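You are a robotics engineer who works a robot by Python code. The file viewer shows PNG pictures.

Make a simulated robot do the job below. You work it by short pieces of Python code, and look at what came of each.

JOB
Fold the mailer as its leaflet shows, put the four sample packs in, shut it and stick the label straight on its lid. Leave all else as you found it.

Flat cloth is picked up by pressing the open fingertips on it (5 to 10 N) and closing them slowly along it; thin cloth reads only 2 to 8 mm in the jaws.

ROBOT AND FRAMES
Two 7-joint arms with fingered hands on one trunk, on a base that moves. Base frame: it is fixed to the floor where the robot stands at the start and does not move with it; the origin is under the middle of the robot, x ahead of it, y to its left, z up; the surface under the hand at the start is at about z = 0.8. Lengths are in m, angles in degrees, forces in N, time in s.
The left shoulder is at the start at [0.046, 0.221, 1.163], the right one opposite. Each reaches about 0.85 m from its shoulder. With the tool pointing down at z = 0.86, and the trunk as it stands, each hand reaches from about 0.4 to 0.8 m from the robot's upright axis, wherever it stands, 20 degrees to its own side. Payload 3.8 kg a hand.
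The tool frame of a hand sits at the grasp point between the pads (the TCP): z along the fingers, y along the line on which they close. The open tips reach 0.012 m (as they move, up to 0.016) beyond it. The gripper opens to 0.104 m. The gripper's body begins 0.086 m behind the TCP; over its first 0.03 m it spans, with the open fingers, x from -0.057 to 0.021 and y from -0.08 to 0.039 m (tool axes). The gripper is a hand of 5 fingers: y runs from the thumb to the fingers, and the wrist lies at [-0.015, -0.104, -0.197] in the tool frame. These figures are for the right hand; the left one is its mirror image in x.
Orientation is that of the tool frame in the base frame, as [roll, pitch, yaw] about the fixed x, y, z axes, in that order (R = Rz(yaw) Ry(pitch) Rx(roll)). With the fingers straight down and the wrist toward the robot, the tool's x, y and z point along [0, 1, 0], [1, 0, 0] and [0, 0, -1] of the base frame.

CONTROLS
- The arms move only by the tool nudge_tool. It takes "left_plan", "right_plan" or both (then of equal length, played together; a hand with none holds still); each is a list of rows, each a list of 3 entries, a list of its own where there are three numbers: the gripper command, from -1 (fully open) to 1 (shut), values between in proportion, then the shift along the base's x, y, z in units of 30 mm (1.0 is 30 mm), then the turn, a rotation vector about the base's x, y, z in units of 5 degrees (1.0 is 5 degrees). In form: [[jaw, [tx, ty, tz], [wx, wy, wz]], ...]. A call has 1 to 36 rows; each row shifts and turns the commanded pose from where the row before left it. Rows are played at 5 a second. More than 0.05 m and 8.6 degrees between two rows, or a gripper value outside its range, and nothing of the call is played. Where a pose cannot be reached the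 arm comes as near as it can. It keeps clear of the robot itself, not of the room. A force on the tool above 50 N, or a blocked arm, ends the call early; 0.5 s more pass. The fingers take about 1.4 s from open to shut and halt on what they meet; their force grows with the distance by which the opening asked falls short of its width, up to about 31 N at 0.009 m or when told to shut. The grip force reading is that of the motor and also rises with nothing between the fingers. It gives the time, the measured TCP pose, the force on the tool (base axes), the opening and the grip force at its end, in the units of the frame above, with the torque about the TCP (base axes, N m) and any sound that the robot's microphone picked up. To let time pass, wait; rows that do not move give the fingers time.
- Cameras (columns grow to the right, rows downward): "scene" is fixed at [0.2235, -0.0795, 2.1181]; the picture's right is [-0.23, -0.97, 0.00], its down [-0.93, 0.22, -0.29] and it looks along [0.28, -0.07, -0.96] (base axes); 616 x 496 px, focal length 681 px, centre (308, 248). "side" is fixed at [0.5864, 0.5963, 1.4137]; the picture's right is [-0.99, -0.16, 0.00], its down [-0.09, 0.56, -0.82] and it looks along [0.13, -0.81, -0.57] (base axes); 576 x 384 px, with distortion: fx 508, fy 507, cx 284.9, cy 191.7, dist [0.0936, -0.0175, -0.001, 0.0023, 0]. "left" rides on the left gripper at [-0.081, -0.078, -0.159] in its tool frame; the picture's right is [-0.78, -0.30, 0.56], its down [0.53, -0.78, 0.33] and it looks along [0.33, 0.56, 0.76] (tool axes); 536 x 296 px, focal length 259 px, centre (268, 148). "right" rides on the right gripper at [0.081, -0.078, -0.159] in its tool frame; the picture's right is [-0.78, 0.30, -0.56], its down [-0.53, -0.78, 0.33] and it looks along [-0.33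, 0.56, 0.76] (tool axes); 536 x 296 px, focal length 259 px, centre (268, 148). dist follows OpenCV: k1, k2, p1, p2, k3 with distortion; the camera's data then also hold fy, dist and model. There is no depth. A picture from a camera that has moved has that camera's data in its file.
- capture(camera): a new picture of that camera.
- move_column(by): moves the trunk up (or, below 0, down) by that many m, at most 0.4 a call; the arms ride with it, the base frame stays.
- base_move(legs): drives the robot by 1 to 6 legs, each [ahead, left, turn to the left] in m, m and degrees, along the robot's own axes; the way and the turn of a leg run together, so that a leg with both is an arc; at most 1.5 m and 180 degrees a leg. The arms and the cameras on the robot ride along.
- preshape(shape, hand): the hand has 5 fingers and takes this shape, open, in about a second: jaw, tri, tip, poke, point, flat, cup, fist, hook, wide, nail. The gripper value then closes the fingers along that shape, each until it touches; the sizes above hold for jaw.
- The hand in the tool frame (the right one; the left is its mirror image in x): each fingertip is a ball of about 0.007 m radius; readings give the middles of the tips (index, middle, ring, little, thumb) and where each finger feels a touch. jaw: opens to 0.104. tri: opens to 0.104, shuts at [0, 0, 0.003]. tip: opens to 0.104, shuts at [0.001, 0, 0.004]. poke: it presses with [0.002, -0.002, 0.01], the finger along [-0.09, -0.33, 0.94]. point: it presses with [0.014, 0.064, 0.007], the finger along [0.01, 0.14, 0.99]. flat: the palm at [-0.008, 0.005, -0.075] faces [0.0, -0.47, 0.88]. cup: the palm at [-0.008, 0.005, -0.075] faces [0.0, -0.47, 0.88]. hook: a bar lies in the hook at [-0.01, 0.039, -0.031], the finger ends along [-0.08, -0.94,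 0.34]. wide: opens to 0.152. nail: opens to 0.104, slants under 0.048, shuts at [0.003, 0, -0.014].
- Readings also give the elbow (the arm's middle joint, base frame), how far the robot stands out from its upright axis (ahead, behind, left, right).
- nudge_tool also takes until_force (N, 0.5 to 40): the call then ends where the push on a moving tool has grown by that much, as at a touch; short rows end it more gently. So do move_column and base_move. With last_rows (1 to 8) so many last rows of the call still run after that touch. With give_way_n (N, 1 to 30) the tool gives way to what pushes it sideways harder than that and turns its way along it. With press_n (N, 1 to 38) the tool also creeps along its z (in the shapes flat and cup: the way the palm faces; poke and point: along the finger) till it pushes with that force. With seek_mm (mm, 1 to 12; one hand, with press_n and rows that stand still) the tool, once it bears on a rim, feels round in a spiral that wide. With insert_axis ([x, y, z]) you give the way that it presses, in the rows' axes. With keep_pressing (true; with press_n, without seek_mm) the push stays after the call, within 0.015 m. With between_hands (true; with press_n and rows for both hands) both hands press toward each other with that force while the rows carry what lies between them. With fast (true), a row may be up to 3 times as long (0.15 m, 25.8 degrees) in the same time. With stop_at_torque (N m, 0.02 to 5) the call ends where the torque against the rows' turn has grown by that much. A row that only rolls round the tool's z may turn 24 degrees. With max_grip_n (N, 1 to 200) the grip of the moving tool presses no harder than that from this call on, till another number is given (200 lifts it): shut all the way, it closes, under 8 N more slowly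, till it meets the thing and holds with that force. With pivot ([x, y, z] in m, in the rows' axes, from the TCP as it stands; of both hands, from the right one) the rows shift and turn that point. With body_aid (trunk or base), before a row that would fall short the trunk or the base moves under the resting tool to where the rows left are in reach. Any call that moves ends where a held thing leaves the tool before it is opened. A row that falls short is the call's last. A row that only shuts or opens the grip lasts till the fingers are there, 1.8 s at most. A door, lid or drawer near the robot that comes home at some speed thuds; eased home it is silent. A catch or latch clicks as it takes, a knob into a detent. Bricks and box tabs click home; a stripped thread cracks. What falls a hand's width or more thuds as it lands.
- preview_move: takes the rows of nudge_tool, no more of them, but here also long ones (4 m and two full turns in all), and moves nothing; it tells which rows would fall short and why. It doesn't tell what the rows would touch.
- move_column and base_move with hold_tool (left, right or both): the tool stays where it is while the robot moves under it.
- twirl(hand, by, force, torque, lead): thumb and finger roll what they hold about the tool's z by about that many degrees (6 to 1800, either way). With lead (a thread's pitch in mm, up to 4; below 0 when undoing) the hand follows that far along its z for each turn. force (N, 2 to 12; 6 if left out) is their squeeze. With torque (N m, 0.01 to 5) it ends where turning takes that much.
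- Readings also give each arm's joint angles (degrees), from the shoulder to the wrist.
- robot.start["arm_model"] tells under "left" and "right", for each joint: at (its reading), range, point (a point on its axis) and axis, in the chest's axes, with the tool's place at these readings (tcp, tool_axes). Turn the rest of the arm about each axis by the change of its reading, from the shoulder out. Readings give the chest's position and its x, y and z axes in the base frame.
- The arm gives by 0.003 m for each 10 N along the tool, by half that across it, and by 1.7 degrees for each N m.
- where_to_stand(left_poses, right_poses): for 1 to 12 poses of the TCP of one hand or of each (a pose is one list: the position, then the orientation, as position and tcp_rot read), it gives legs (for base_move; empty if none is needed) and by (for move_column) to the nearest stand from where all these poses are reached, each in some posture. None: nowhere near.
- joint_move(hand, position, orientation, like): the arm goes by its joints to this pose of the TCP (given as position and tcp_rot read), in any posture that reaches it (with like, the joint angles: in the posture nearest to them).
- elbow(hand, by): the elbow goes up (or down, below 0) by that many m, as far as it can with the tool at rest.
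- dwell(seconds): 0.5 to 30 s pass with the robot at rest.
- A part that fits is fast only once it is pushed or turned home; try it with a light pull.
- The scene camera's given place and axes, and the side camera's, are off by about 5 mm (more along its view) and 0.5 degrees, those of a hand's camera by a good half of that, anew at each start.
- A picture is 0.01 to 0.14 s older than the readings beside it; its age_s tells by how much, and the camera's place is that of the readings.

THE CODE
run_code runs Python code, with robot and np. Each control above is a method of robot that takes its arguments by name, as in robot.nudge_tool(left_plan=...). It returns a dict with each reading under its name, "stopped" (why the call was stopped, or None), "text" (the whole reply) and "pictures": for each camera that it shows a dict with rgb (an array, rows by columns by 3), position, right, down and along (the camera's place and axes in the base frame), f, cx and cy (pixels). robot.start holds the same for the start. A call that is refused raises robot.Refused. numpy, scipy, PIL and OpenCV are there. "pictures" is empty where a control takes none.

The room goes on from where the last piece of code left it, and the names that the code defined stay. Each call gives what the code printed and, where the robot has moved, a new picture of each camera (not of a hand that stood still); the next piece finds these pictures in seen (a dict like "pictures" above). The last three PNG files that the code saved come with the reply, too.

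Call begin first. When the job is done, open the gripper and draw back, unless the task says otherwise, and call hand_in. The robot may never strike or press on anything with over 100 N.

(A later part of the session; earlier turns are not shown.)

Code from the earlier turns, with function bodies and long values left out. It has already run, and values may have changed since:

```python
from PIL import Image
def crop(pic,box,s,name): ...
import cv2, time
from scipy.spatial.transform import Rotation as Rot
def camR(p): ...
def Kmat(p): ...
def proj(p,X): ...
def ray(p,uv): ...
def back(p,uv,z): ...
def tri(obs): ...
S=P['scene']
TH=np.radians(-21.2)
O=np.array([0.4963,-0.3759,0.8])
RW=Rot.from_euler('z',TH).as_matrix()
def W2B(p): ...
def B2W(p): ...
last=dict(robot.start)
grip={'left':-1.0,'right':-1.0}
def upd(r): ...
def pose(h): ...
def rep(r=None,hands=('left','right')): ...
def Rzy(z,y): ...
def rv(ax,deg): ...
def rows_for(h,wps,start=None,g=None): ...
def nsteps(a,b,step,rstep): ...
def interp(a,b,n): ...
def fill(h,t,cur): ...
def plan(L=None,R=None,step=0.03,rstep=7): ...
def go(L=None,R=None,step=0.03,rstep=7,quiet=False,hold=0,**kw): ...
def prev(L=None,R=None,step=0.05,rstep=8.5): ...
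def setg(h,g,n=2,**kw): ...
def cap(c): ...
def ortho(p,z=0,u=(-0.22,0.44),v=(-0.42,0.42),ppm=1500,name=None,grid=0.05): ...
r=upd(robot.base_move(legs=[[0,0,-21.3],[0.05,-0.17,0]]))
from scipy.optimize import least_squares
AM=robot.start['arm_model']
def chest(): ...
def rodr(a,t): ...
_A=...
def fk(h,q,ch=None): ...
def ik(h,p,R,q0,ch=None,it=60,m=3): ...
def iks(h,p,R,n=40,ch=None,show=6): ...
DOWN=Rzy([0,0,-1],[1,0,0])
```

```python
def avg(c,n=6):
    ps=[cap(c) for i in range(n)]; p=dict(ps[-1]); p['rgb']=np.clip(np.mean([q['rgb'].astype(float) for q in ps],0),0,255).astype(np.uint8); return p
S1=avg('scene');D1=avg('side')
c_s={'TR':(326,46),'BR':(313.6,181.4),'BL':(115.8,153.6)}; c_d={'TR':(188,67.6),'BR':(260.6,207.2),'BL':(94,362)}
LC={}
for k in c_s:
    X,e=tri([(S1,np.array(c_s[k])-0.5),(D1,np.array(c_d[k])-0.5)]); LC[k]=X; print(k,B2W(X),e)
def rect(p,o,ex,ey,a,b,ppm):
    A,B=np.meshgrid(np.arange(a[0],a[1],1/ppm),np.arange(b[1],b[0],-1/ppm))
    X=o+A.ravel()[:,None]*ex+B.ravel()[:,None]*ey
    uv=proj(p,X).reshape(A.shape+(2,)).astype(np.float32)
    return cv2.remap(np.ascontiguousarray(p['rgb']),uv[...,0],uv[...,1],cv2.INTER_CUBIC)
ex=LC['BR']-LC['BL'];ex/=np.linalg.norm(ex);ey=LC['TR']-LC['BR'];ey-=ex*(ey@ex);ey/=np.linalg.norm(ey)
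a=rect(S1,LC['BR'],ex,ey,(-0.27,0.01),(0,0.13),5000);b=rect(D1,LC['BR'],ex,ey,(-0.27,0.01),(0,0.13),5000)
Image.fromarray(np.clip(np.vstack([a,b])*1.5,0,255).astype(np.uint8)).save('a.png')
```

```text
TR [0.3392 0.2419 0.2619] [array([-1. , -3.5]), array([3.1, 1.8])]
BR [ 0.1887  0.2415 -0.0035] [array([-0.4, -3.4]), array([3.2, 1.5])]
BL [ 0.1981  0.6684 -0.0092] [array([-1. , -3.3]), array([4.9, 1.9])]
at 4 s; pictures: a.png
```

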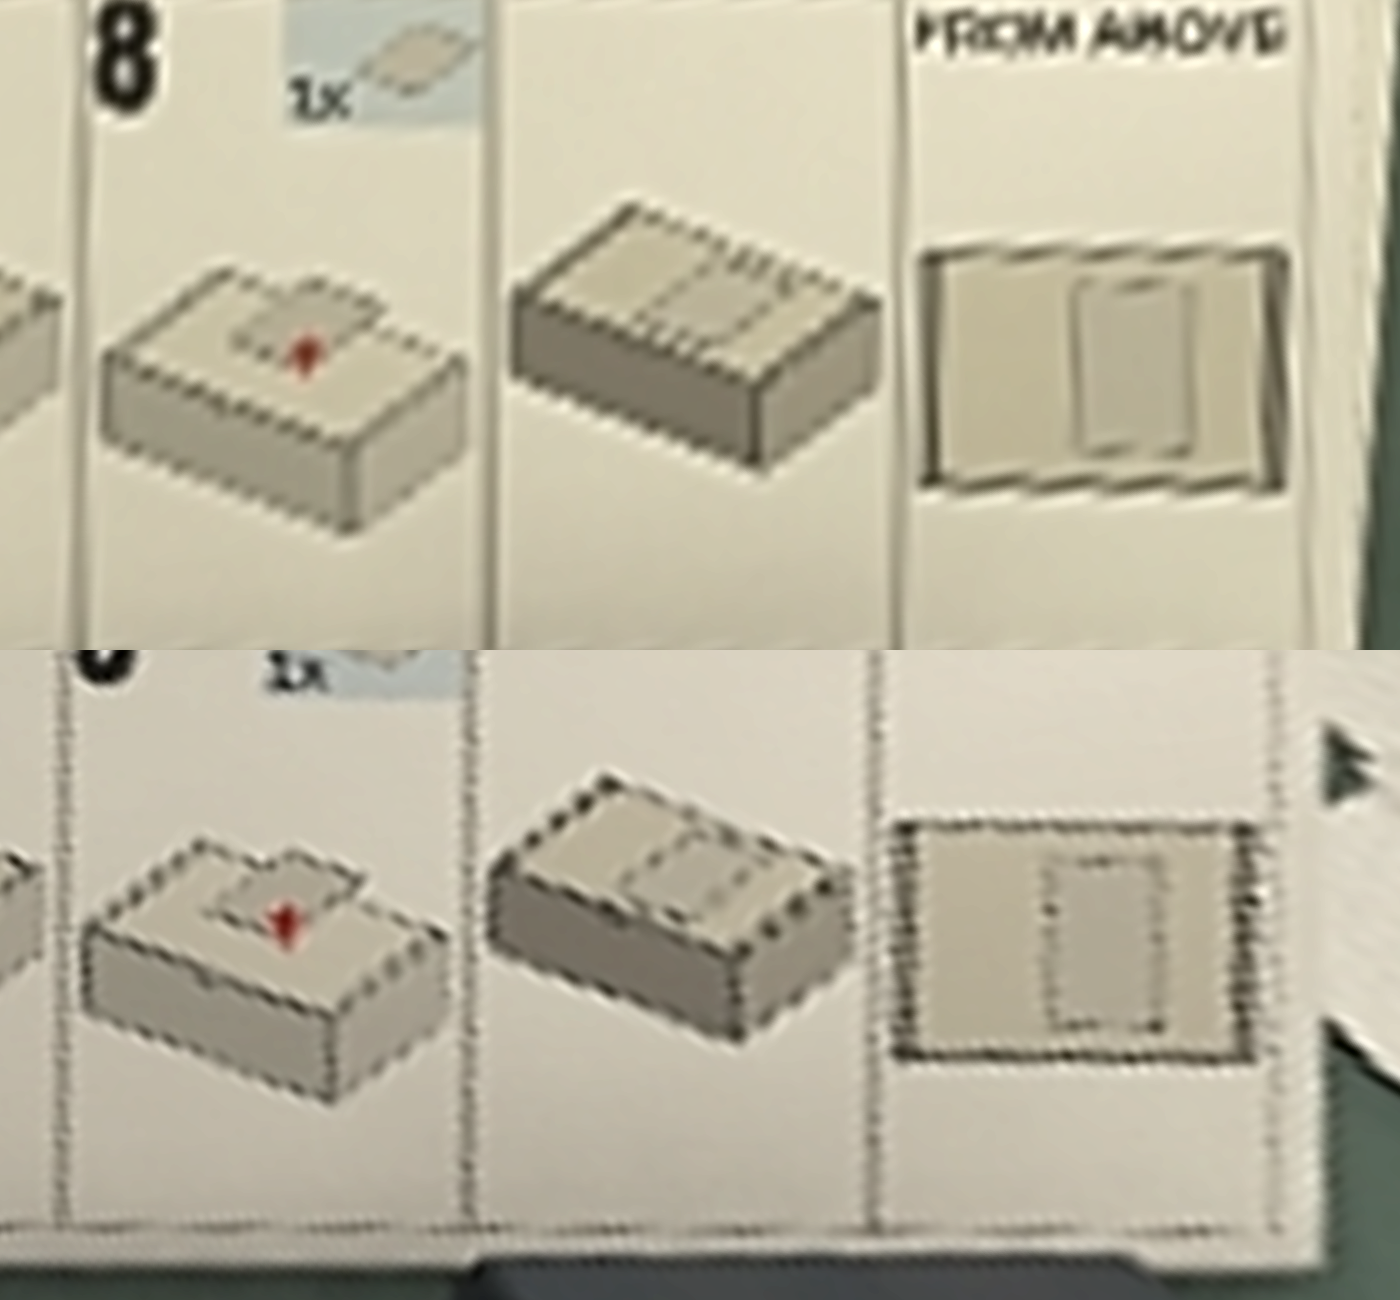

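```python
def jm(h,p,R,like=None,quiet=False):
    kw={} if like is None else {'like':[float(x) for x in like]}
    r=upd(robot.joint_move(hand=h,position=[float(x) for x in W2B(p)],orientation=[float(x) for x in Rot.from_matrix(RW@R).as_euler('xyz',degrees=True)],**kw))
    if not quiet: rep(r,(h,))
    return r
r=upd(robot.move_column(by=0.08)); rep(r); print(chest(), last['trunk travel left (down, up)'])
RL=rv([0,0,1],-25)@DOWN; RR=rv([0,0,1],25)@DOWN
ql=iks('left',[-0.02,0.2,0.2],RL); qr=iks('right',[-0.02,-0.2,0.2],RR)
```

```text
L p [-0.0558 -0.0716  0.316 ] z [ 0.  0. -1.] y [1. 0. 0.] F [0.2 0.2 1. ] op 0.1035 gf 0.0 q [  64   -1  -50   95   19 -111   55]
R p [-0.1909 -0.4638  0.3174] z [-0.  0. -1.] y [ 1.  0. -0.] F [ 0.9 -0.3  0.5] op 0.1035 gf 0.1 q [ 20 147 -43 122 -23  22 150]
(array([-0.5636,  0.0013,  0.4487]), array([[ 0.9988, -0.0033,  0.0503],
       [ 0.0034,  1.    , -0.0001],
       [-0.0503,  0.0003,  0.9987]])) [-0.321, 0.136]
37 [ 81  61 -85 106  69 -53  25] elbow [-0.36  0.47  0.42] wrist [-0.11  0.26  0.4 ]
37 [ 53  55 -50 106  60 -66  18] elbow [-0.37  0.45  0.34] wrist [-0.11  0.26  0.4 ]
33 [ 35  37 -22 106  46 -82   5] elbow [-0.38  0.39  0.26] wrist [-0.11  0.26  0.4 ]
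20 [ 29  13  -3 106  27 -95 -12] elbow [-0.37  0.29  0.2 ] wrist [-0.11  0.26  0.4 ]
18 [  93   61  -98  106 -108   48 -153] elbow [-0.36  0.47  0.44] wrist [-0.11  0.26  0.4 ]
4 [  33  -18   19  106   -2 -101  -41] elbow [-0.36  0.14  0.22] wrist [-0.11  0.26  0.4 ]
37 [ 82  62 -85 106  69 -52  24] elbow [-0.36 -0.46  0.42] wrist [-0.11 -0.26  0.4 ]
37 [ 53  56 -49 106  61 -65  17] elbow [-0.37 -0.45  0.34] wrist [-0.11 -0.26  0.4 ]
33 [ 34  38 -21 106  46 -82   5] elbow [-0.38 -0.39  0.26] wrist [-0.11 -0.26  0.4 ]
20 [ 29  14  -2 106  28 -95 -12] elbow [-0.37 -0.29  0.2 ] wrist [-0.11 -0.26  0.4 ]
18 [  93   62  -98  106 -108   48 -154] elbow [-0.36 -0.46  0.44] wrist [-0.11 -0.26  0.4 ]
13 [  67   61  -67  106 -115   58 -159] elbow [-0.37 -0.46  0.38] wrist [-0.11 -0.26  0.4 ]
at 6 s; pictures: scene, right, left, side
```

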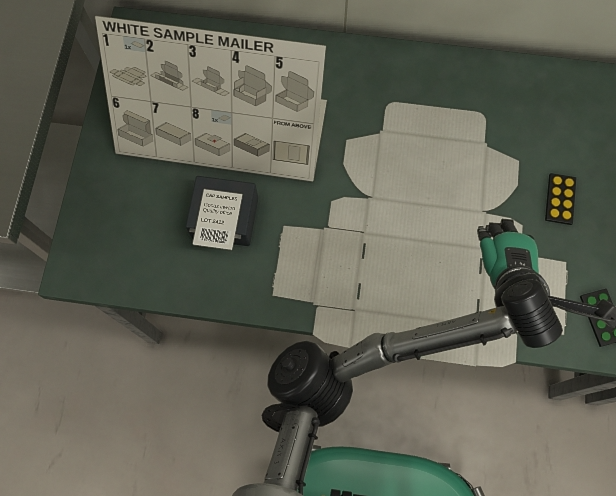

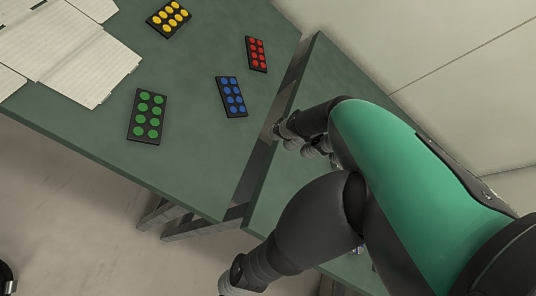

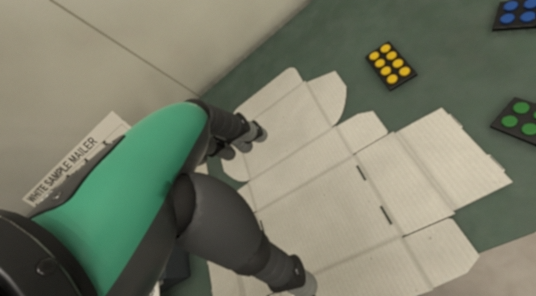

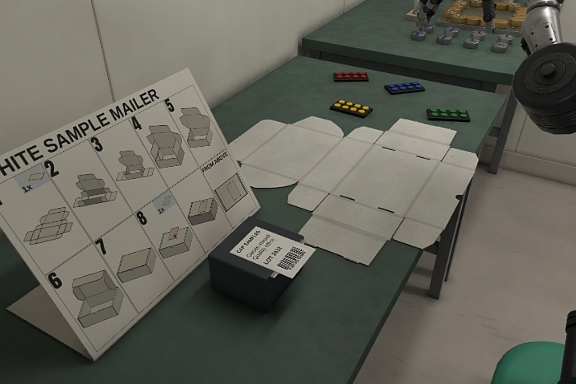

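```python
cal=[dict(seen['right']),dict(seen['left'])]; calpose=[pose('right'),pose('left')]
S1=avg('scene');D1=avg('side')
QL=[53,55,-50,106,60,-66,18]
jm('left',[-0.02,0.2,0.2],RL,QL); jm('right',[-0.02,-0.2,0.2],RR,QL)
```

```text
L p [-0.0205  0.2006  0.198 ] z [-0. -0. -1.] y [ 0.91 -0.42 -0.  ] F [-0.1 -1.1 -0.1] op 0.1035 gf 0.0 q [ 52  54 -48 106  60 -67  17]
R p [-0.0188 -0.2001  0.2003] z [-0. -0. -1.] y [ 0.91  0.42 -0.  ] F [0.6 0.1 0.7] op 0.1035 gf 0.1 q [ 52  56 -49 106  60 -65  17]
at 12 s; pictures: scene, right, left, side
```

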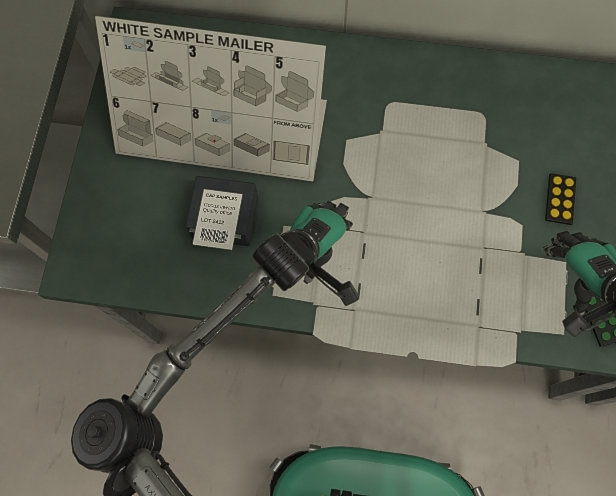

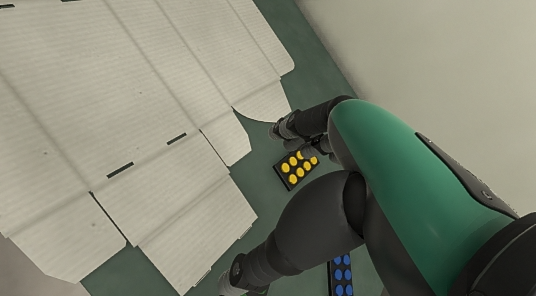

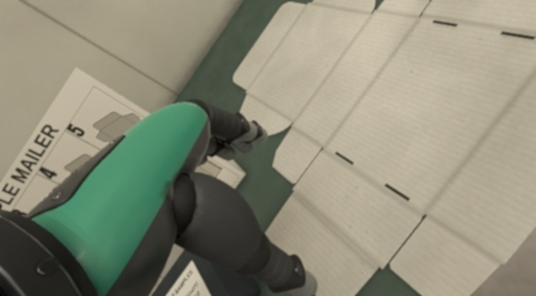

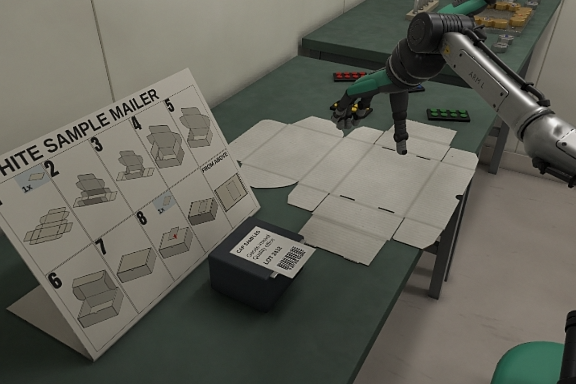

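```python
CAL=[('right',cal[0],calpose[0]),('left',cal[1],calpose[1]),('right',dict(seen['right']),pose('right')),('left',dict(seen['left']),pose('left'))]
for (p,yaw,tilt) in [([-0.08,0.15,0.14],0,0),([-0.08,0.2,0.22],10,10),([0.0,0.16,0.12],-40,0),([-0.1,0.22,0.12],-20,-12),([-0.02,0.22,0.2],-10,0)]:
    Rl=rv([0,0,1],yaw)@rv([0,1,0],-tilt)@DOWN; Rr=rv([0,0,1],-yaw)@rv([0,1,0],-tilt)@DOWN
    r=go(L=(p,Rl),R=([p[0],-p[1],p[2]],Rr),quiet=True,hold=2)
    for h in ('left','right'): CAL.append((h,cap(h),pose(h)))
rep(r)
def montage(ims,cols,name,s=1):
    h=max(i.shape[0] for i in ims);w=max(i.shape[1] for i in ims);rows=(len(ims)+cols-1)//cols
    M=np.zeros((rows*h,cols*w,3),np.uint8)
    for k,i in enumerate(ims): M[k//cols*h:k//cols*h+i.shape[0],k%cols*w:k%cols*w+i.shape[1]]=i
    if s!=1: M=cv2.resize(M,None,fx=s,fy=s,interpolation=cv2.INTER_CUBIC)
    Image.fromarray(M).save(name)
SL=np.array([[0.042,0.118,0],[-0.042,0.118,0],[0.042,-0.118,0],[-0.042,-0.118,0]])
ims=[]
for h,p,ps in CAL:
    im=p['rgb'].copy()
    for uv in proj(p,W2B(SL)): cv2.drawMarker(im,(int(uv[0]),int(uv[1])),(255,0,0),0,5,1)
    ims.append(im)
montage(ims,3,'a.png')
```

```text
> left_mean force: [0.48, -0.08, 0.65]
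  > right_mean force: [0.31, -0.18, -0.15]
  > left joints allow a turn about the tool's z of: [180.0, -150.0]
  > right joints allow a turn about the tool's z of: [150.0, -180.0]
L p [-0.0198  0.2207  0.1971] z [-0.01 -0.   -1.  ] y [ 0.99 -0.17 -0.01] F [0.9 0.2 0.7] op 0.1035 gf 0.0 q [ 54  57 -52 109  52 -69  35]
R p [-0.0198 -0.2185  0.2004] z [-0.   -0.01 -1.  ] y [ 0.98  0.17 -0.01] F [-0.1 -0.4  0.3] op 0.1035 gf 0.0 q [ 53  58 -50 110  51 -70  35]
at 20 s; pictures: scene, right, left, side, a.png
```

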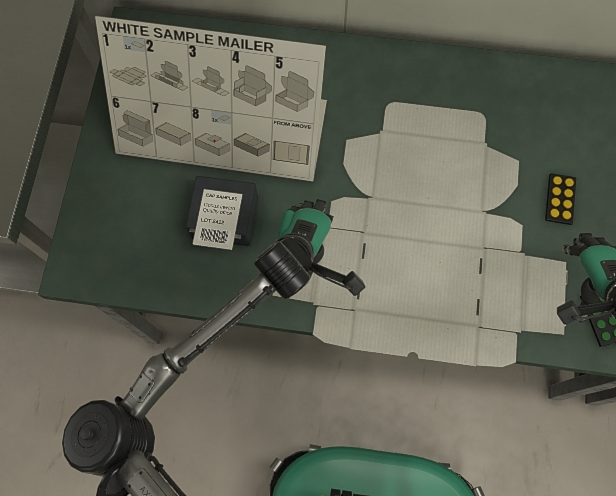

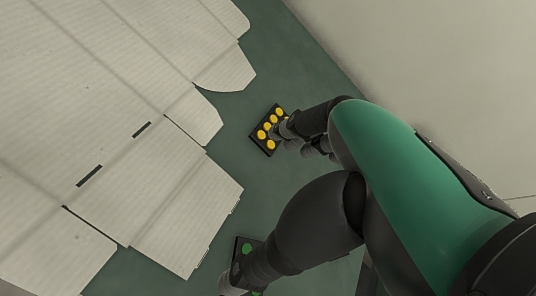

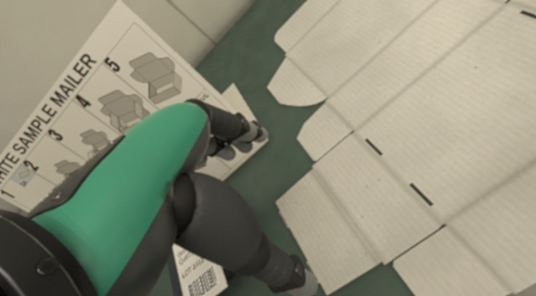

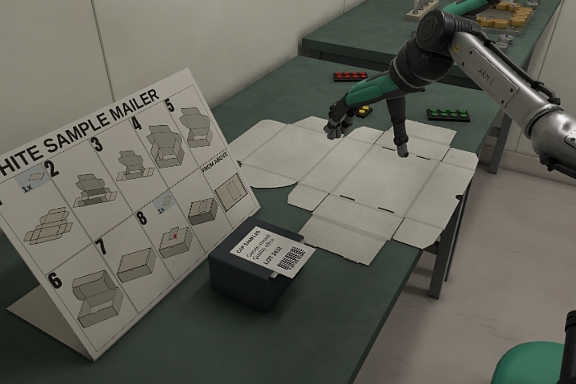

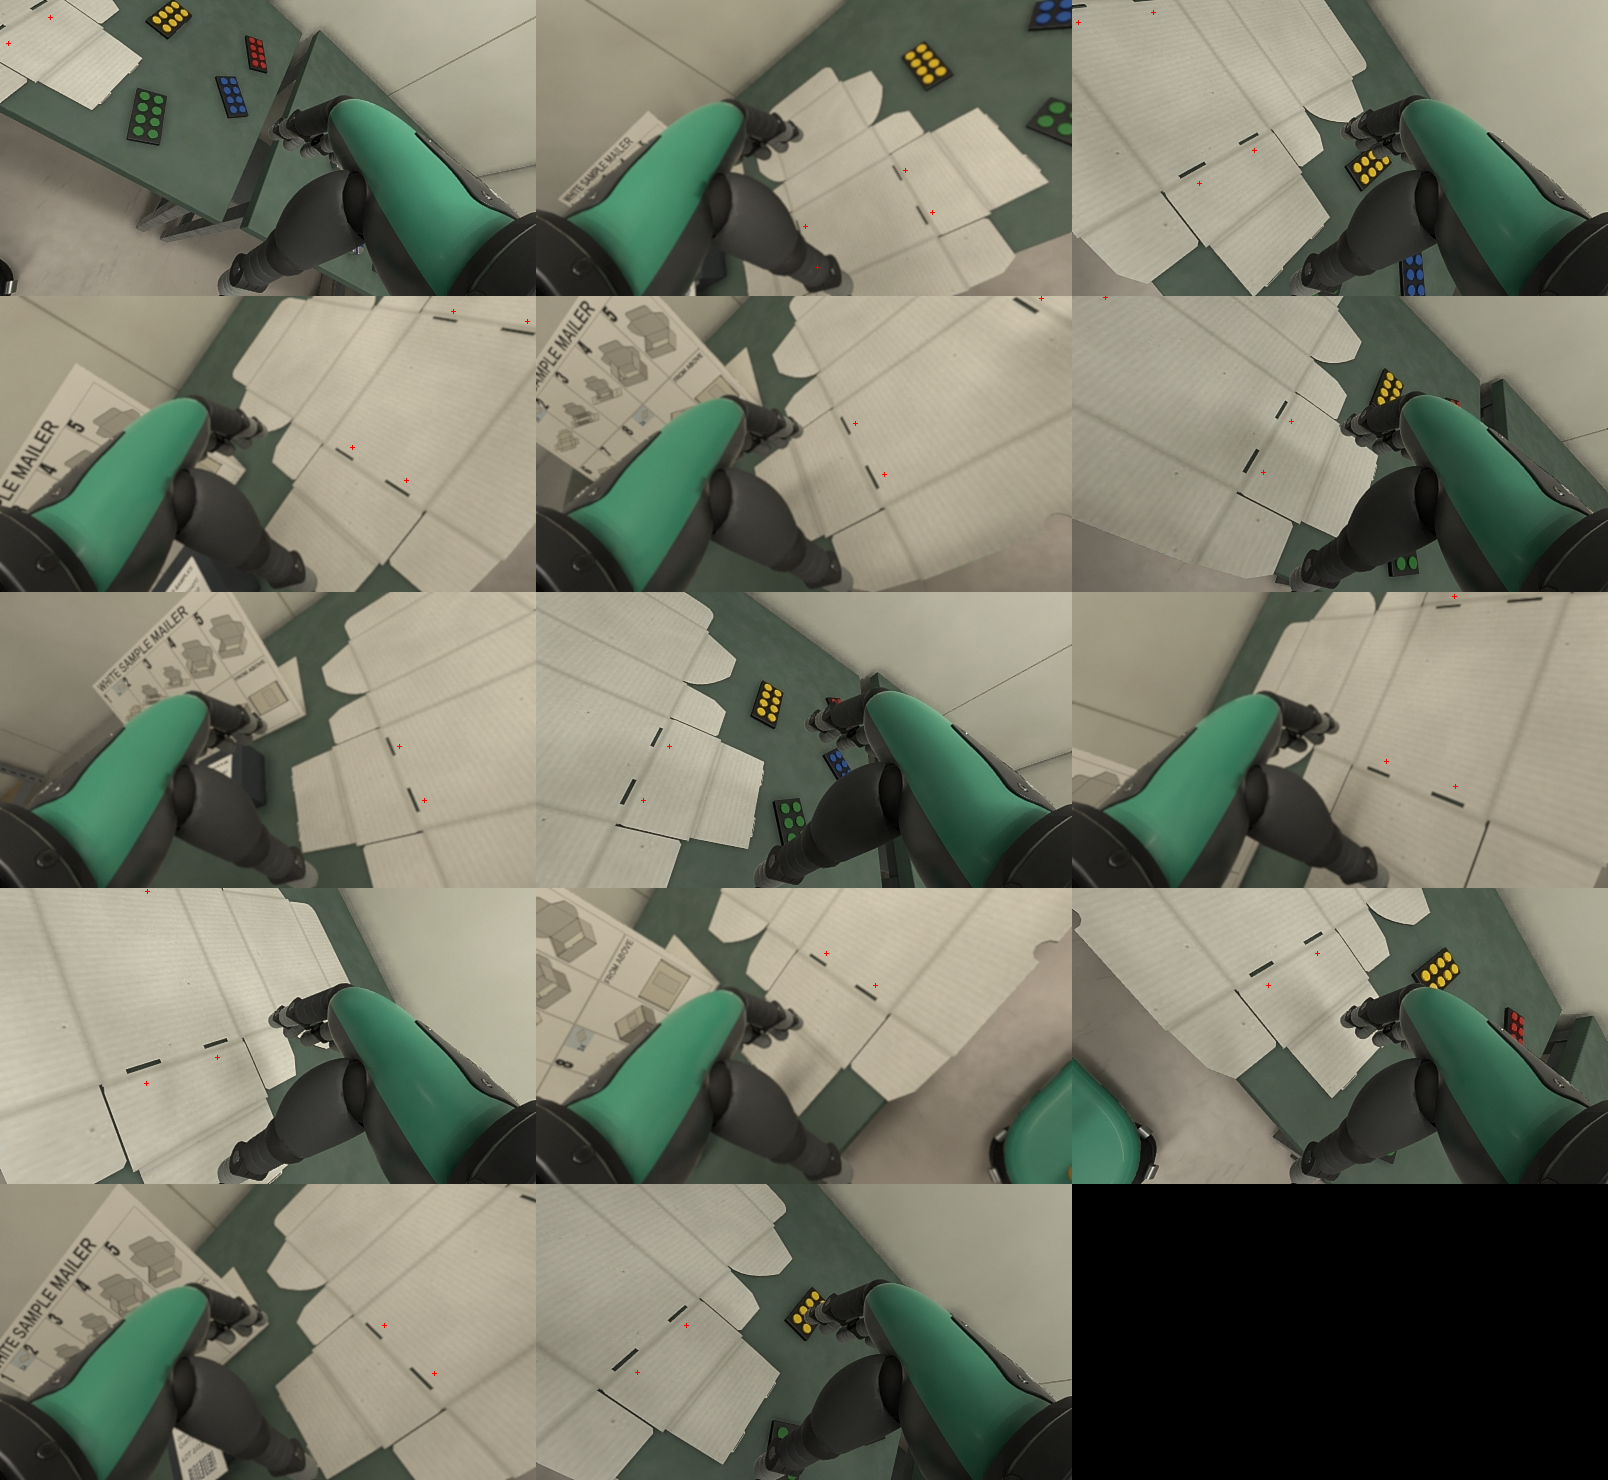

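```python
def findslot(p,uv,rad=12):
    g=cv2.cvtColor(p['rgb'],cv2.COLOR_RGB2GRAY).astype(np.float32)
    bg=cv2.medianBlur(g.astype(np.uint8),21).astype(np.float32); d=np.clip((bg-g)/np.maximum(bg,1),0,1)
    n,lab,st,ce=cv2.connectedComponentsWithStats((d>0.25).astype(np.uint8))
    best=None
    for i in range(1,n):
        x,y,w,h,a=st[i]
        if a<8 or x==0 or y==0 or x+w>=g.shape[1] or y+h>=g.shape[0] or max(w,h)>45: continue
        e=np.linalg.norm(ce[i]-uv)
        if e<rad and (best is None or e<best[0]): best=(e,i)
    if best is None: return None
    m=cv2.dilate((lab==best[1]).astype(np.uint8),np.ones((3,3)))*np.clip(d-0.08,0,1); Y,X=np.mgrid[:g.shape[0],:g.shape[1]]
    return np.array([(m*X).sum(),(m*Y).sum()])/m.sum()+0.5
# corners of the blank as the scene camera gives them
CO=np.array([[0.2815,0.1815,0],[0.2265,0.1815,0],[0.2825,-0.1835,0],[0.2265,-0.1835,0],[0.074,0.2865,0],[0.073,-0.2875,0],[-0.074,0.2865,0],[-0.074,-0.2875,0],[0.1395,0.1965,0],[0.139,-0.1975,0]])
CO=CO[[0,2,4,5,6,7]]
PT0=np.r_[SL,CO]
views=[('scene',S1,None),('side',D1,None)]+CAL[1:]
OBS=[]; tiles=[]
for vi,(h,p,ps) in enumerate(views):
    off=np.array([0,0,0]) if h=='scene' else np.array([0.003,0.015,0]) if h!='side' else np.array([0.012,0.003,0])
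    g=cv2.cvtColor(p['rgb'],cv2.COLOR_RGB2GRAY)
    for j,X in enumerate(PT0):
        uv=proj(p,W2B(X+off))[0]
        if not(12<uv[0]<g.shape[1]-12 and 12<uv[1]<g.shape[0]-12): continue
        if j<4: o=findslot(p,uv-0.5)
        else:
            c=cv2.goodFeaturesToTrack(g,1,0.01,5,mask=cv2.circle(np.zeros_like(g),(int(uv[0]),int(uv[1])),7,255,-1),blockSize=5)
            o=None if c is None else cv2.cornerSubPix(g,c,(4,4),(-1,-1),(3,30,0.01))[0,0]+0.5
        if o is None: continue
        t=cv2.resize(cv2.getRectSubPix(p['rgb'],(25,25),(float(o[0]-0.5),float(o[1]-0.5))),(100,100),interpolation=cv2.INTER_CUBIC); cv2.drawMarker(t,(50,50),(255,0,0),0,8,1); cv2.putText(t,'%d:%d/%d'%(len(OBS),vi,j),(0,12),0,0.45,(255,255,0),1)
        tiles.append(t); OBS.append((vi,j,o))
montage(tiles,12,'a.png')
```

```text
at 20 s; pictures: a.png
```

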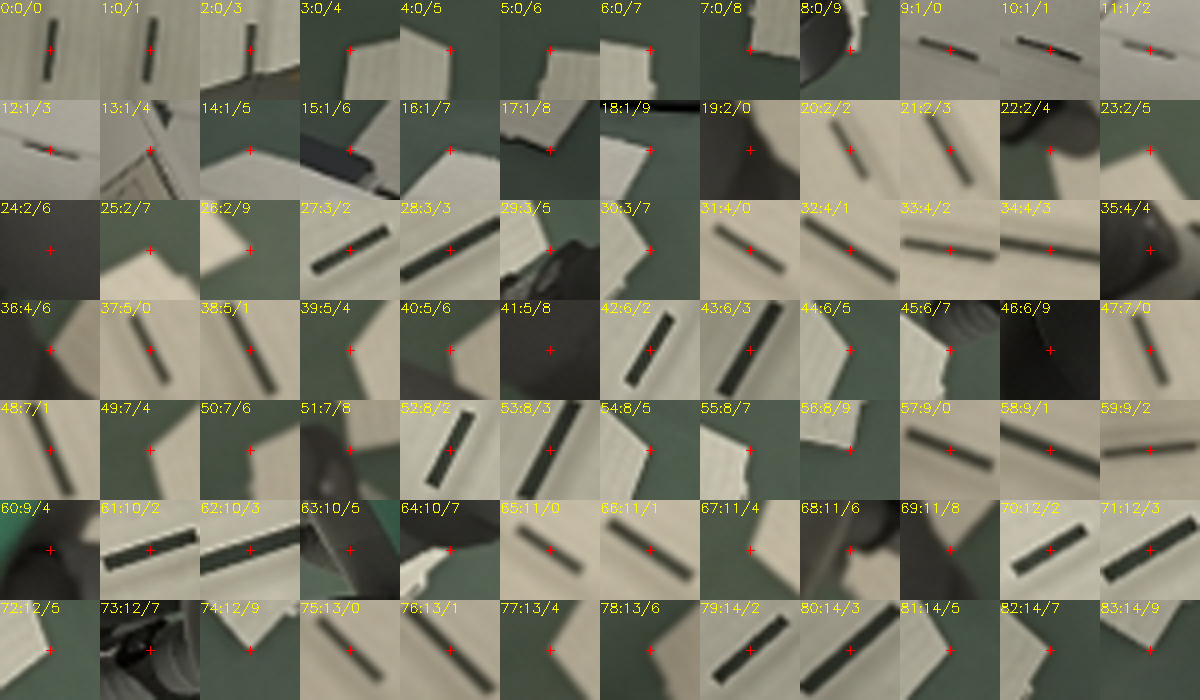

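```python
bad={2,8,13,15,19,22,24,29,35,41,46,60,63,64,68,73}
OB=[o for i,o in enumerate(OBS) if i not in bad]
OB+=[(0,2,findslot(S,np.array([480,265.5]),5)),(0,3,findslot(S,np.array([478,307]),5))]
names=['scene','side','left','right']
def corr(p,c):
    q=dict(p); R=camR(p); q['position']=p['position']+c[:3]@R; R2=Rot.from_rotvec(c[3:]).as_matrix()@R
    q['right'],q['down'],q['along']=R2; return q
def res(x):
    C=x[:24].reshape(4,6); X=np.c_[x[25:].reshape(-1,2),np.full(len(PT0),x[24])]; r=[]
    cv=[corr(p,C[names.index(h)]) for h,p,ps in views]
    for vi,j,o in OB: r+=list((proj(cv[vi],W2B(X[j]))[0]-o)/(0.4 if vi<2 else 0.7))
    for k in range(4):
        s=1 if k<2 else 0.6
        r+=list(C[k,:3]/(0.005*s))+list(C[k,3:]/(np.radians(0.5)*s))
    return np.array(r)
x0=np.r_[np.zeros(25),PT0[:,:2].ravel()]
sol=least_squares(res,x0,loss='soft_l1'); x=sol.x
CC=dict(zip(names,x[:24].reshape(4,6)))
for k in CC: print(k,CC[k][:3],np.degrees(CC[k][3:]))
print('z',x[24]); print(np.c_[x[25:].reshape(-1,2),x[25:].reshape(-1,2)-PT0[:,:2]]); print(np.sqrt(np.mean(sol.fun[:-24]**2)))
```

```text
scene [ 0.0003 -0.0003  0.0015] [-0.3547  0.6011  0.0613]
side [ 0.0012  0.001  -0.0012] [ 0.0488 -0.067   0.125 ]
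left [-0.0037 -0.0004  0.003 ] [-0.0797 -0.1088  0.3084]
right [ 0.0019 -0.0004  0.0051] [-0.0076  0.0577 -0.052 ]
z 0.003926897778225983
[[ 0.048   0.1335  0.006   0.0155]
 [-0.036   0.1334  0.006   0.0154]
 [ 0.0478 -0.1011  0.0058  0.0169]
 [-0.0361 -0.1012  0.0059  0.0168]
 [ 0.288   0.1979  0.0065  0.0164]
 [ 0.2877 -0.1657  0.0052  0.0178]
 [ 0.0803  0.3017  0.0063  0.0152]
 [ 0.0796 -0.2689  0.0066  0.0186]
 [-0.0668  0.3016  0.0072  0.0151]
 [-0.067  -0.2688  0.007   0.0187]]
0.5273444076644923
at 20 s; pictures: none, as the robot has not moved
```

```python
O=W2B([0.006,0.0163,0])
def cap(c): return corr(robot.capture(camera=c)['pictures'][c],CC[c])
def shape(h,s):
    r=upd(robot.preshape(shape=s,hand=h)); grip[h]=-1.0; return r
def zoom(p,X,half=0.12,size=450):
    uv=proj(p,W2B(X))[0]; d=(W2B(X)-p['position'])@p['along']; r=half*p['f']/d; s=size/(2*r)
    M=np.array([[s,0,size/2-s*(uv[0]-0.5)],[0,s,size/2-s*(uv[1]-0.5)]])
    return cv2.warpAffine(np.ascontiguousarray(p['rgb']),M,(size,size),flags=cv2.INTER_CUBIC)
go(L=([0.0,0.22,0.16],DOWN),quiet=True)
ims=[];TIPS={}
for s,g in [('point',-1),('point',1),('poke',-1),('flat',-1),('nail',0.2),('hook',-1),('tip',1),('jaw',1)]:
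    shape('left',s)
    if g!=-1: grip['left']=g; upd(robot.nudge_tool(left_plan=[[g,[0,0,0],[0,0,0]]]*2))
    TIPS[s,g]=np.array(last['left_fingertips']); print(s,g,last['left_fingertips'],last['left_opening'])
    im=zoom(cap('side'),pose('left')[0]+[-0.01,0,0.06],0.13,400); cv2.putText(im,s+str(g),(5,20),0,0.7,(255,255,0),2); ims.append(im)
montage(ims,4,'a.png')
```

```text
point -1 [[-0.0119, 0.064, 0.0012], [0.0089, -0.0066, -0.052], [0.0248, -0.0106, -0.0568], [0.0373, -0.0102, -0.0595], [-0.018, 0.0328, -0.0266]] 0.0
point 1 [[-0.0123, 0.0593, 0.0034], [0.0085, -0.0071, -0.0572], [0.0236, -0.0102, -0.0621], [0.0367, -0.0098, -0.0671], [-0.0178, 0.0313, -0.0272]] 0.0
poke -1 [[-0.0023, 0.0, 0.0033], [0.0099, -0.0024, -0.0441], [0.0251, -0.0075, -0.049], [0.0376, -0.008, -0.0551], [-0.0149, 0.0021, -0.0376]] 0.0
flat -1 [[-0.0101, 0.0934, -0.0199], [0.0111, 0.1024, -0.0158], [0.0318, 0.0892, -0.0156], [0.0548, 0.0657, -0.0279], [-0.0438, 0.0541, -0.0457]] 0.0
nail 0.2 [[-0.0003, 0.0283, -0.0137], [0.0095, -0.0038, -0.0474], [0.0245, -0.0065, -0.0544], [0.0359, -0.0087, -0.061], [-0.0019, -0.0289, -0.0144]] 0.042
hook -1 [[-0.0076, 0.0357, -0.0151], [0.0104, 0.0397, -0.0079], [0.0278, 0.0334, -0.0152], [0.0472, 0.024, -0.0289], [-0.0498, 0.0498, -0.0418]] 0.0401
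tip 1 [[-0.0032, 0.0025, 0.0039], [0.0096, -0.0031, -0.0474], [0.025, -0.0067, -0.0554], [0.0364, -0.0081, -0.0616], [0.0001, -0.0078, 0.0034]] 0.0
jaw 1 [[-0.0077, 0.0045, 0.004], [0.0076, 0.0019, 0.0048], [0.027, 0.0044, 0.0003], [0.0423, 0.006, -0.012], [-0.0015, -0.0008, 0.001]] 0.0001
at 40 s; pictures: scene, left, side, a.png
```

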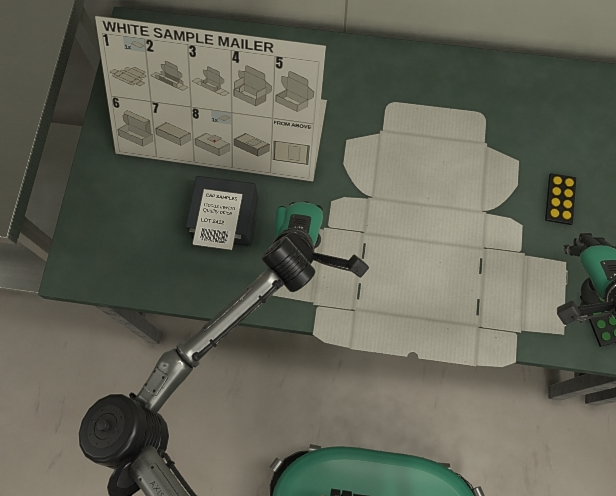

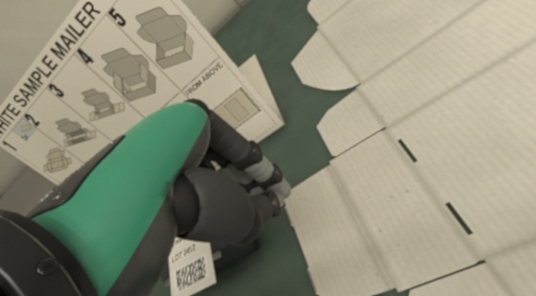

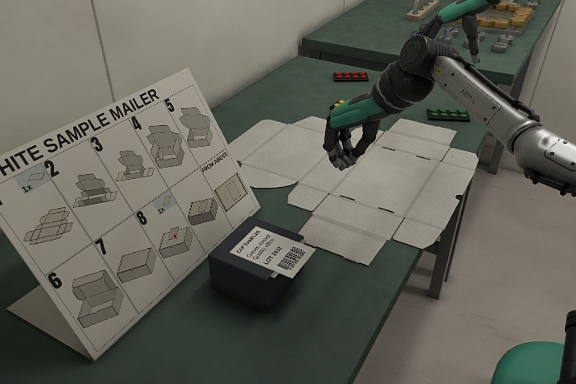

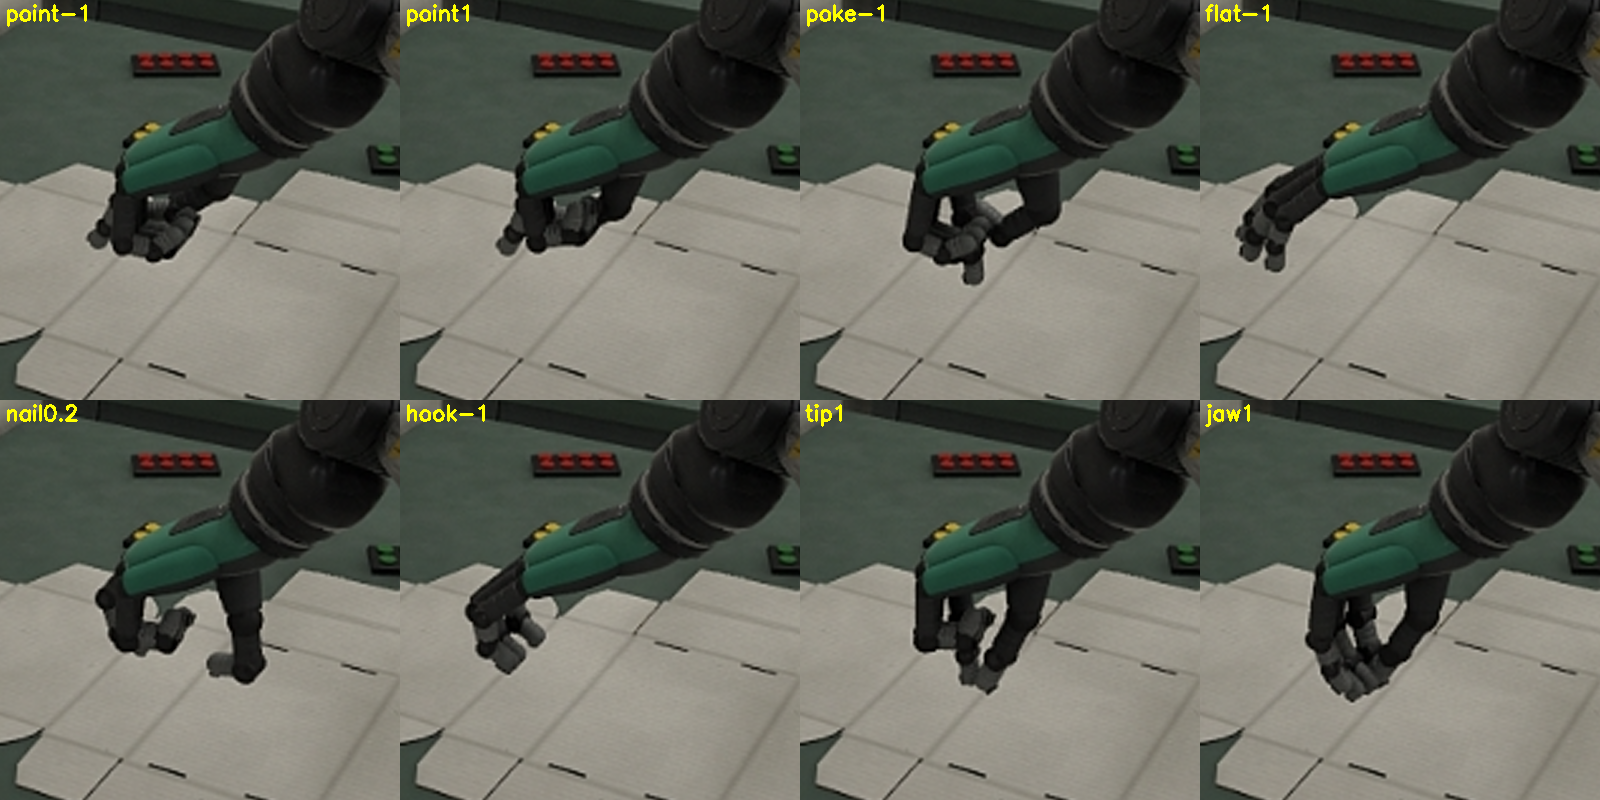

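```python
shape('left','jaw')
RLh=Rzy([0,0,-1],[0.35,-1,0])
go(L=([0.02,0.03,0.05],RLh),quiet=True)
def tips(h):
    p,R=pose(h); return p+np.array(last[h+'_fingertips'])@R.T
go(L=[0.02,0.03,0.025],quiet=True)
r=go(L=[0.02,0.03,0.005],step=0.002,until_force=2); print(tips('left'))
PT={'right':np.array([0.012,0.064,0.001]),'left':np.array([-0.012,0.064,0.001])}
def at(h,tip,R,off=None): return (np.array(tip,float)-R@(PT[h] if off is None else np.array(off)),R)
for y in ([0,0,-1],[0,1,-1],[0,1,0],[0,-1,-1],[0,-1,0]):
    print(y); iks('right',*at('right',[-0.148,-0.05,-0.012],Rzy([1,0,0],y)),show=3)
```

```text
Traceback (most recent call last):
  File "code13", line 7, in <module>
    go(L=[0.02,0.03,0.025],quiet=True)
    ~~^^^^^^^^^^^^^^^^^^^^^^^^^^^^^^^^
  File "code3", line 55, in go
    rows=plan(L,R,step,rstep)
  File "code3", line 53, in plan
    return {h:rows_for(h,W[h]) for h in T}
              ~~~~~~~~^^^^^^^^
  File "code3", line 32, in rows_for
    dp=RW@(np.array(p)-p0)/0.03; dr=RW@Rot.from_matrix(R@R0.T).as_rotvec()*180/np.pi/5
       ~~^^~~~~~~~~~~~~~~~
ValueError: matmul: Input operand 1 does not have enough dimensions (has 0, gufunc core with signature (n?,k),(k,m?)->(n?,m?) requires 1)
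at 44 s; pictures: scene, left, side
```

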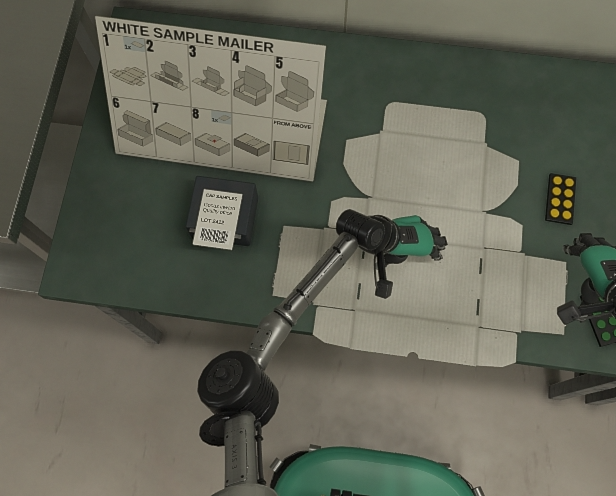

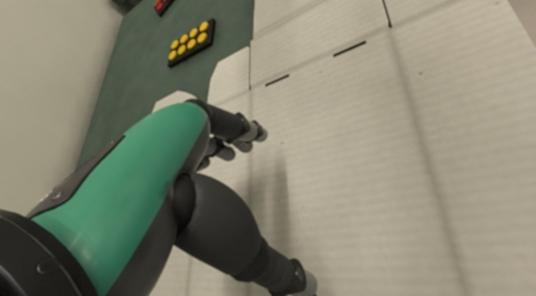

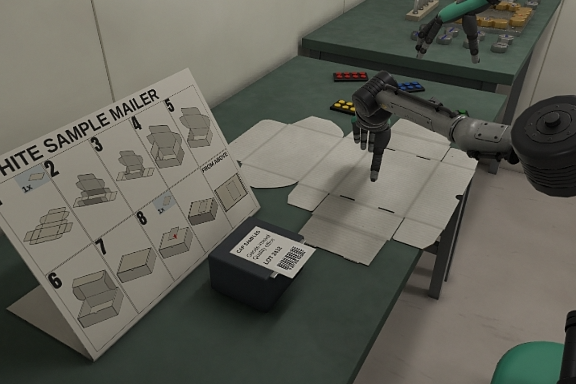

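```python
def plan(L=None,R=None,step=0.03,rstep=7):
    T={h:(t if isinstance(t,list) and not np.isscalar(t[0]) else [t]) for h,t in (('left',L),('right',R)) if t is not None}
    cur={h:pose(h) for h in T}; W={h:[] for h in T}
    for i in range(max(len(t) for t in T.values())):
        nx={h:fill(h,T[h][i] if i<len(T[h]) else None,cur[h]) for h in T}
        n=max(nsteps(cur[h],nx[h],step,rstep) for h in T)
        for h in T: W[h]+=interp(cur[h],nx[h],n)
        cur=nx
    return {h:rows_for(h,W[h]) for h in T}
def rep(r=None,hands=('left','right')):
    if r is not None:
        if r.get('stopped'): print('STOPPED:',r['stopped'])
        for l in r['text'].split('\n'):
            key=l.split(':')[0]
            if 'joints allow' in key or 'mean force' in key or key.lower().startswith('stopped'): continue
            if not (key in ('clock','trunk travel left (down, up)','robot x, y, heading','stands out','chest position','chest axes') or any(key==hh+'_'+s for hh in ('left','right') for s in ('position','tcp_rot','contact_force','torque','opening','gripper_force','shape','fingertips','joint angles','elbow'))): print('  >',l)
    for h in hands:
        p,R=pose(h); F=r.get(h+'_mean force') if r is not None else None
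        print(h[0].upper(),'p',p,'idx',tips(h)[0],'z',np.round(R[:,2],2),'y',np.round(R[:,1],2),'F' if F is None else 'Fm',np.round(np.array(last[h+'_contact_force'] if F is None else F)@RW,1),'op',last[h+'_opening'],'gf',last[h+'_gripper_force'],'q',np.round(last[h+'_joint angles']).astype(int))
go(L=[0.02,0.03,0.025],quiet=True)
r=go(L=[0.02,0.03,0.005],step=0.002,until_force=2); print(tips('left'))
PT={'right':np.array([0.012,0.064,0.001]),'left':np.array([-0.012,0.064,0.001])}
def at(h,tip,R,off=None): return (np.array(tip,float)-R@(PT[h] if off is None else np.array(off)),R)
for y in ([0,0,-1],[0,1,-1],[0,1,0],[0,-1,-1],[0,-1,0]):
    print(y); iks('right',*at('right',[-0.148,-0.05,-0.012],Rzy([1,0,0],y)),show=3)
```

```text
STOPPED: stopped in row 7 (left hand): the force on the tool changed by as much as was asked; the commanded pose now lies on the row's line, as far along as the tool got
  > left_touch: [-, [0.0081, 0.0619, 0.0108], -, -, -]
L p [0.0178 0.0299 0.0153] idx [ 0.0307 -0.0269  0.0121] z [-0. -0. -1.] y [ 0.34 -0.94  0.  ] F [ 0.1 -0.5  1.4] op 0.0975 gf 0.0 q [ 56  17 -61  52  82 -54 -53]
[[ 0.0307 -0.0269  0.0121]
 [ 0.048  -0.0217  0.0115]
 [ 0.0648 -0.0164  0.0156]
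 [ 0.0767 -0.006   0.0323]
 [-0.0023  0.0855  0.013 ]]
[0, 0, -1]
33 [  14   24  -69  110  -32  -75 -103] elbow [-0.47 -0.33  0.18] wrist [-0.35 -0.02  0.16]
33 [  -9   10  -47  110  -44  -61 -123] elbow [-0.57 -0.27  0.16] wrist [-0.35 -0.02  0.16]
28 [-10   9 -45 110 135  60  56] elbow [-0.57 -0.26  0.16] wrist [-0.35 -0.02  0.16]
[0, 1, -1]
27 [ 23  49 -80 116 -42 -42 -40] elbow [-0.45 -0.44  0.25] wrist [-0.35 -0.15  0.13]
27 [  42   49 -101  116  -42  -50  -28] elbow [-0.4  -0.44  0.28] wrist [-0.35 -0.15  0.13]
27 [-12  33 -40 116 -29 -25 -80] elbow [-0.57 -0.38  0.2 ] wrist [-0.35 -0.15  0.13]
[0, 1, 0]
50 [ -9  35 -41  93  27  29 -97] elbow [-0.56 -0.39  0.2 ] wrist [-0.35 -0.22  0.02]
49 [  27   48  -91   93   76   50 -122] elbow [-0.44 -0.43  0.25] wrist [-0.35 -0.22  0.02]
45 [-18  23 -24  93 -12  28 -69] elbow [-0.6  -0.34  0.18] wrist [-0.35 -0.22  0.02]
[0, -1, -1]
20 [   6   -3  -62   79  -63  -87 -135] elbow [-0.5  -0.19  0.16] wrist [-0.35  0.09  0.09]
19 [  5  -3 -61  79 115  86  45] elbow [-0.5  -0.19  0.16] wrist [-0.35  0.09  0.09]
8 [ -9 -15 -42  79  94  70  40] elbow [-0.57 -0.14  0.17] wrist [-0.35  0.09  0.09]
[0, -1, 0]
no ik
at 49 s; pictures: scene, left, side
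```

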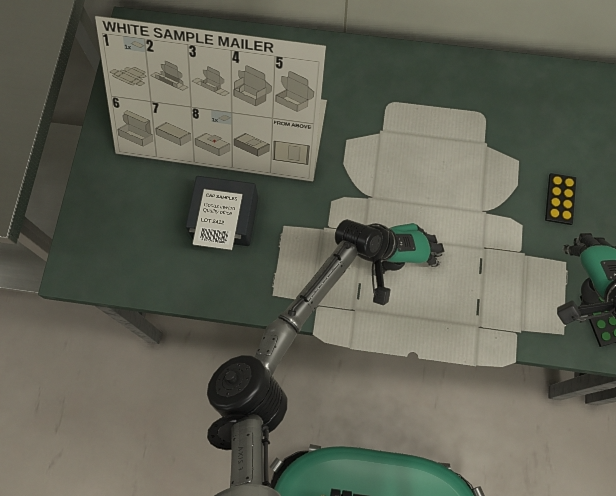

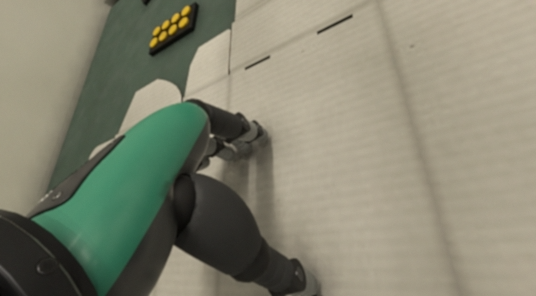

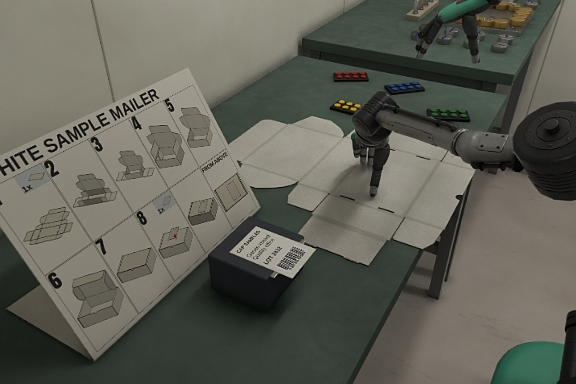

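```python
def press(h,n,rows=4,**kw):
    r=upd(robot.nudge_tool(**{h+'_plan':[[grip[h],[0,0,0],[0,0,0]]]*rows},press_n=n,keep_pressing=True,**kw)); rep(r,(h,)); return r
press('left',10)
shape('right','point')
R1=Rzy([1,0,0],[0,1,-0.5])
p,R=at('right',[-0.17,-0.06,0.06],R1)
q=iks('right',p,R,show=4)
prev(R=(p,R))
```

```text
> left_still pressing with: 10
  > left_touch: [-, [0.0092, 0.0611, 0.011], -, -, -]
L p [0.0186 0.0301 0.0127] idx [ 0.0314 -0.0268  0.0103] z [ 0.01 -0.01 -1.  ] y [ 0.33 -0.94  0.02] Fm [-0.2  0.8  6.5] op 0.0967 gf 0.0 q [ 55  17 -61  52  83 -54 -54]
17 [  42   62 -100  126  -60  -44   -2] elbow [-0.43 -0.48  0.32] wrist [-0.37 -0.2   0.16]
17 [-23  40 -29 126 -29 -12 -63] elbow [-0.61 -0.41  0.23] wrist [-0.37 -0.2   0.16]
17 [ -36    6   -9  126 -123   26    6] elbow [-0.69 -0.26  0.2 ] wrist [-0.37 -0.2   0.16]
17 [ -29   31  -22  126   11  -11 -111] elbow [-0.64 -0.38  0.22] wrist [-0.37 -0.2   0.16]
every row is in reach
right fingertips at the last pose, as now bent (base frame): [[0.328, -0.362, 0.861], [0.254, -0.386, 0.911], [0.251, -0.38, 0.926], [0.25, -0.374, 0.936], [0.29, -0.377, 0.869]]
at 54 s; pictures: scene, right, side
```

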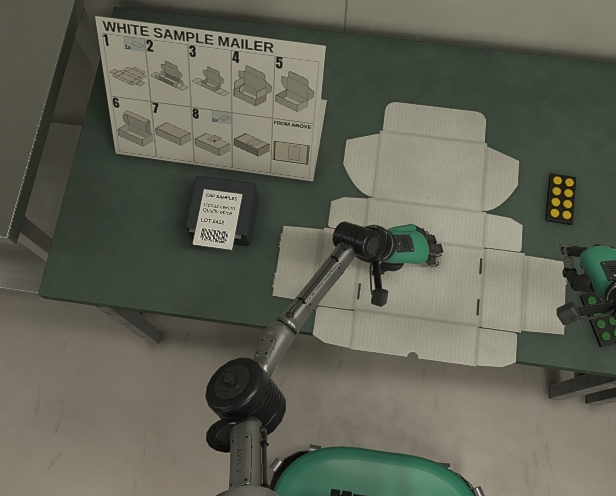

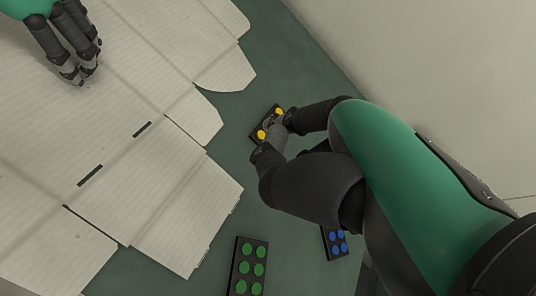

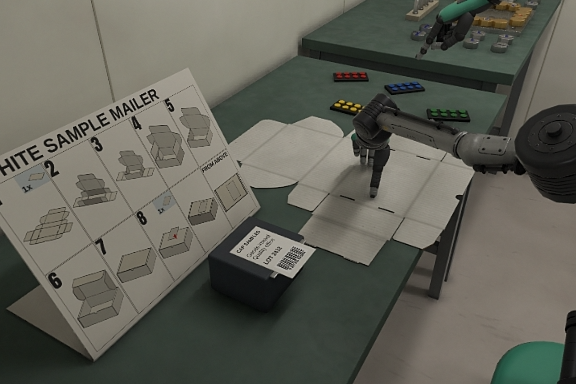

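```python
def look(X,half=0.16,cams=('scene','side','left','right'),name='a.png',size=600,marks=None):
    ims=[];global LK;LK={}
    for c in cams:
        p=cap(c);LK[c]=p
        if c in('left','right'):
            im=cv2.resize(p['rgb'],None,fx=size*2/536/2,fy=size*2/536/2,interpolation=cv2.INTER_CUBIC)
        else: im=zoom(p,X,half,size)
        ims.append(im)
    montage(ims,2,name)
go(R=[at('right',[-0.16,-0.1,0.16],R1),at('right',[-0.18,-0.06,0.05],R1),at('right',[-0.18,-0.06,-0.013],R1)])
print(tips('right')); ortho(cap('scene'),0.004,name='a.png')
```

```text
> left_still pressing with: 10
  > left_touch: [-, [0.0083, 0.0619, 0.0112], -, -, -]
R p [-0.1822 -0.1129  0.0276] idx [-0.1797 -0.0676 -0.0095] z [ 1. -0. -0.] y [-0.    0.9  -0.44] F [-0.1  0.1  0.1] op 0.0003 gf 0.1 q [ 23  56 -88 113 -75 -40   6]
[[-0.1797 -0.0676 -0.0095]
 [-0.2387 -0.1139  0.0399]
 [-0.2448 -0.1108  0.0549]
 [-0.2485 -0.1052  0.0658]
 [-0.2094 -0.0929 -0.0024]]
at 62 s; pictures: scene, right, side, a.png
```

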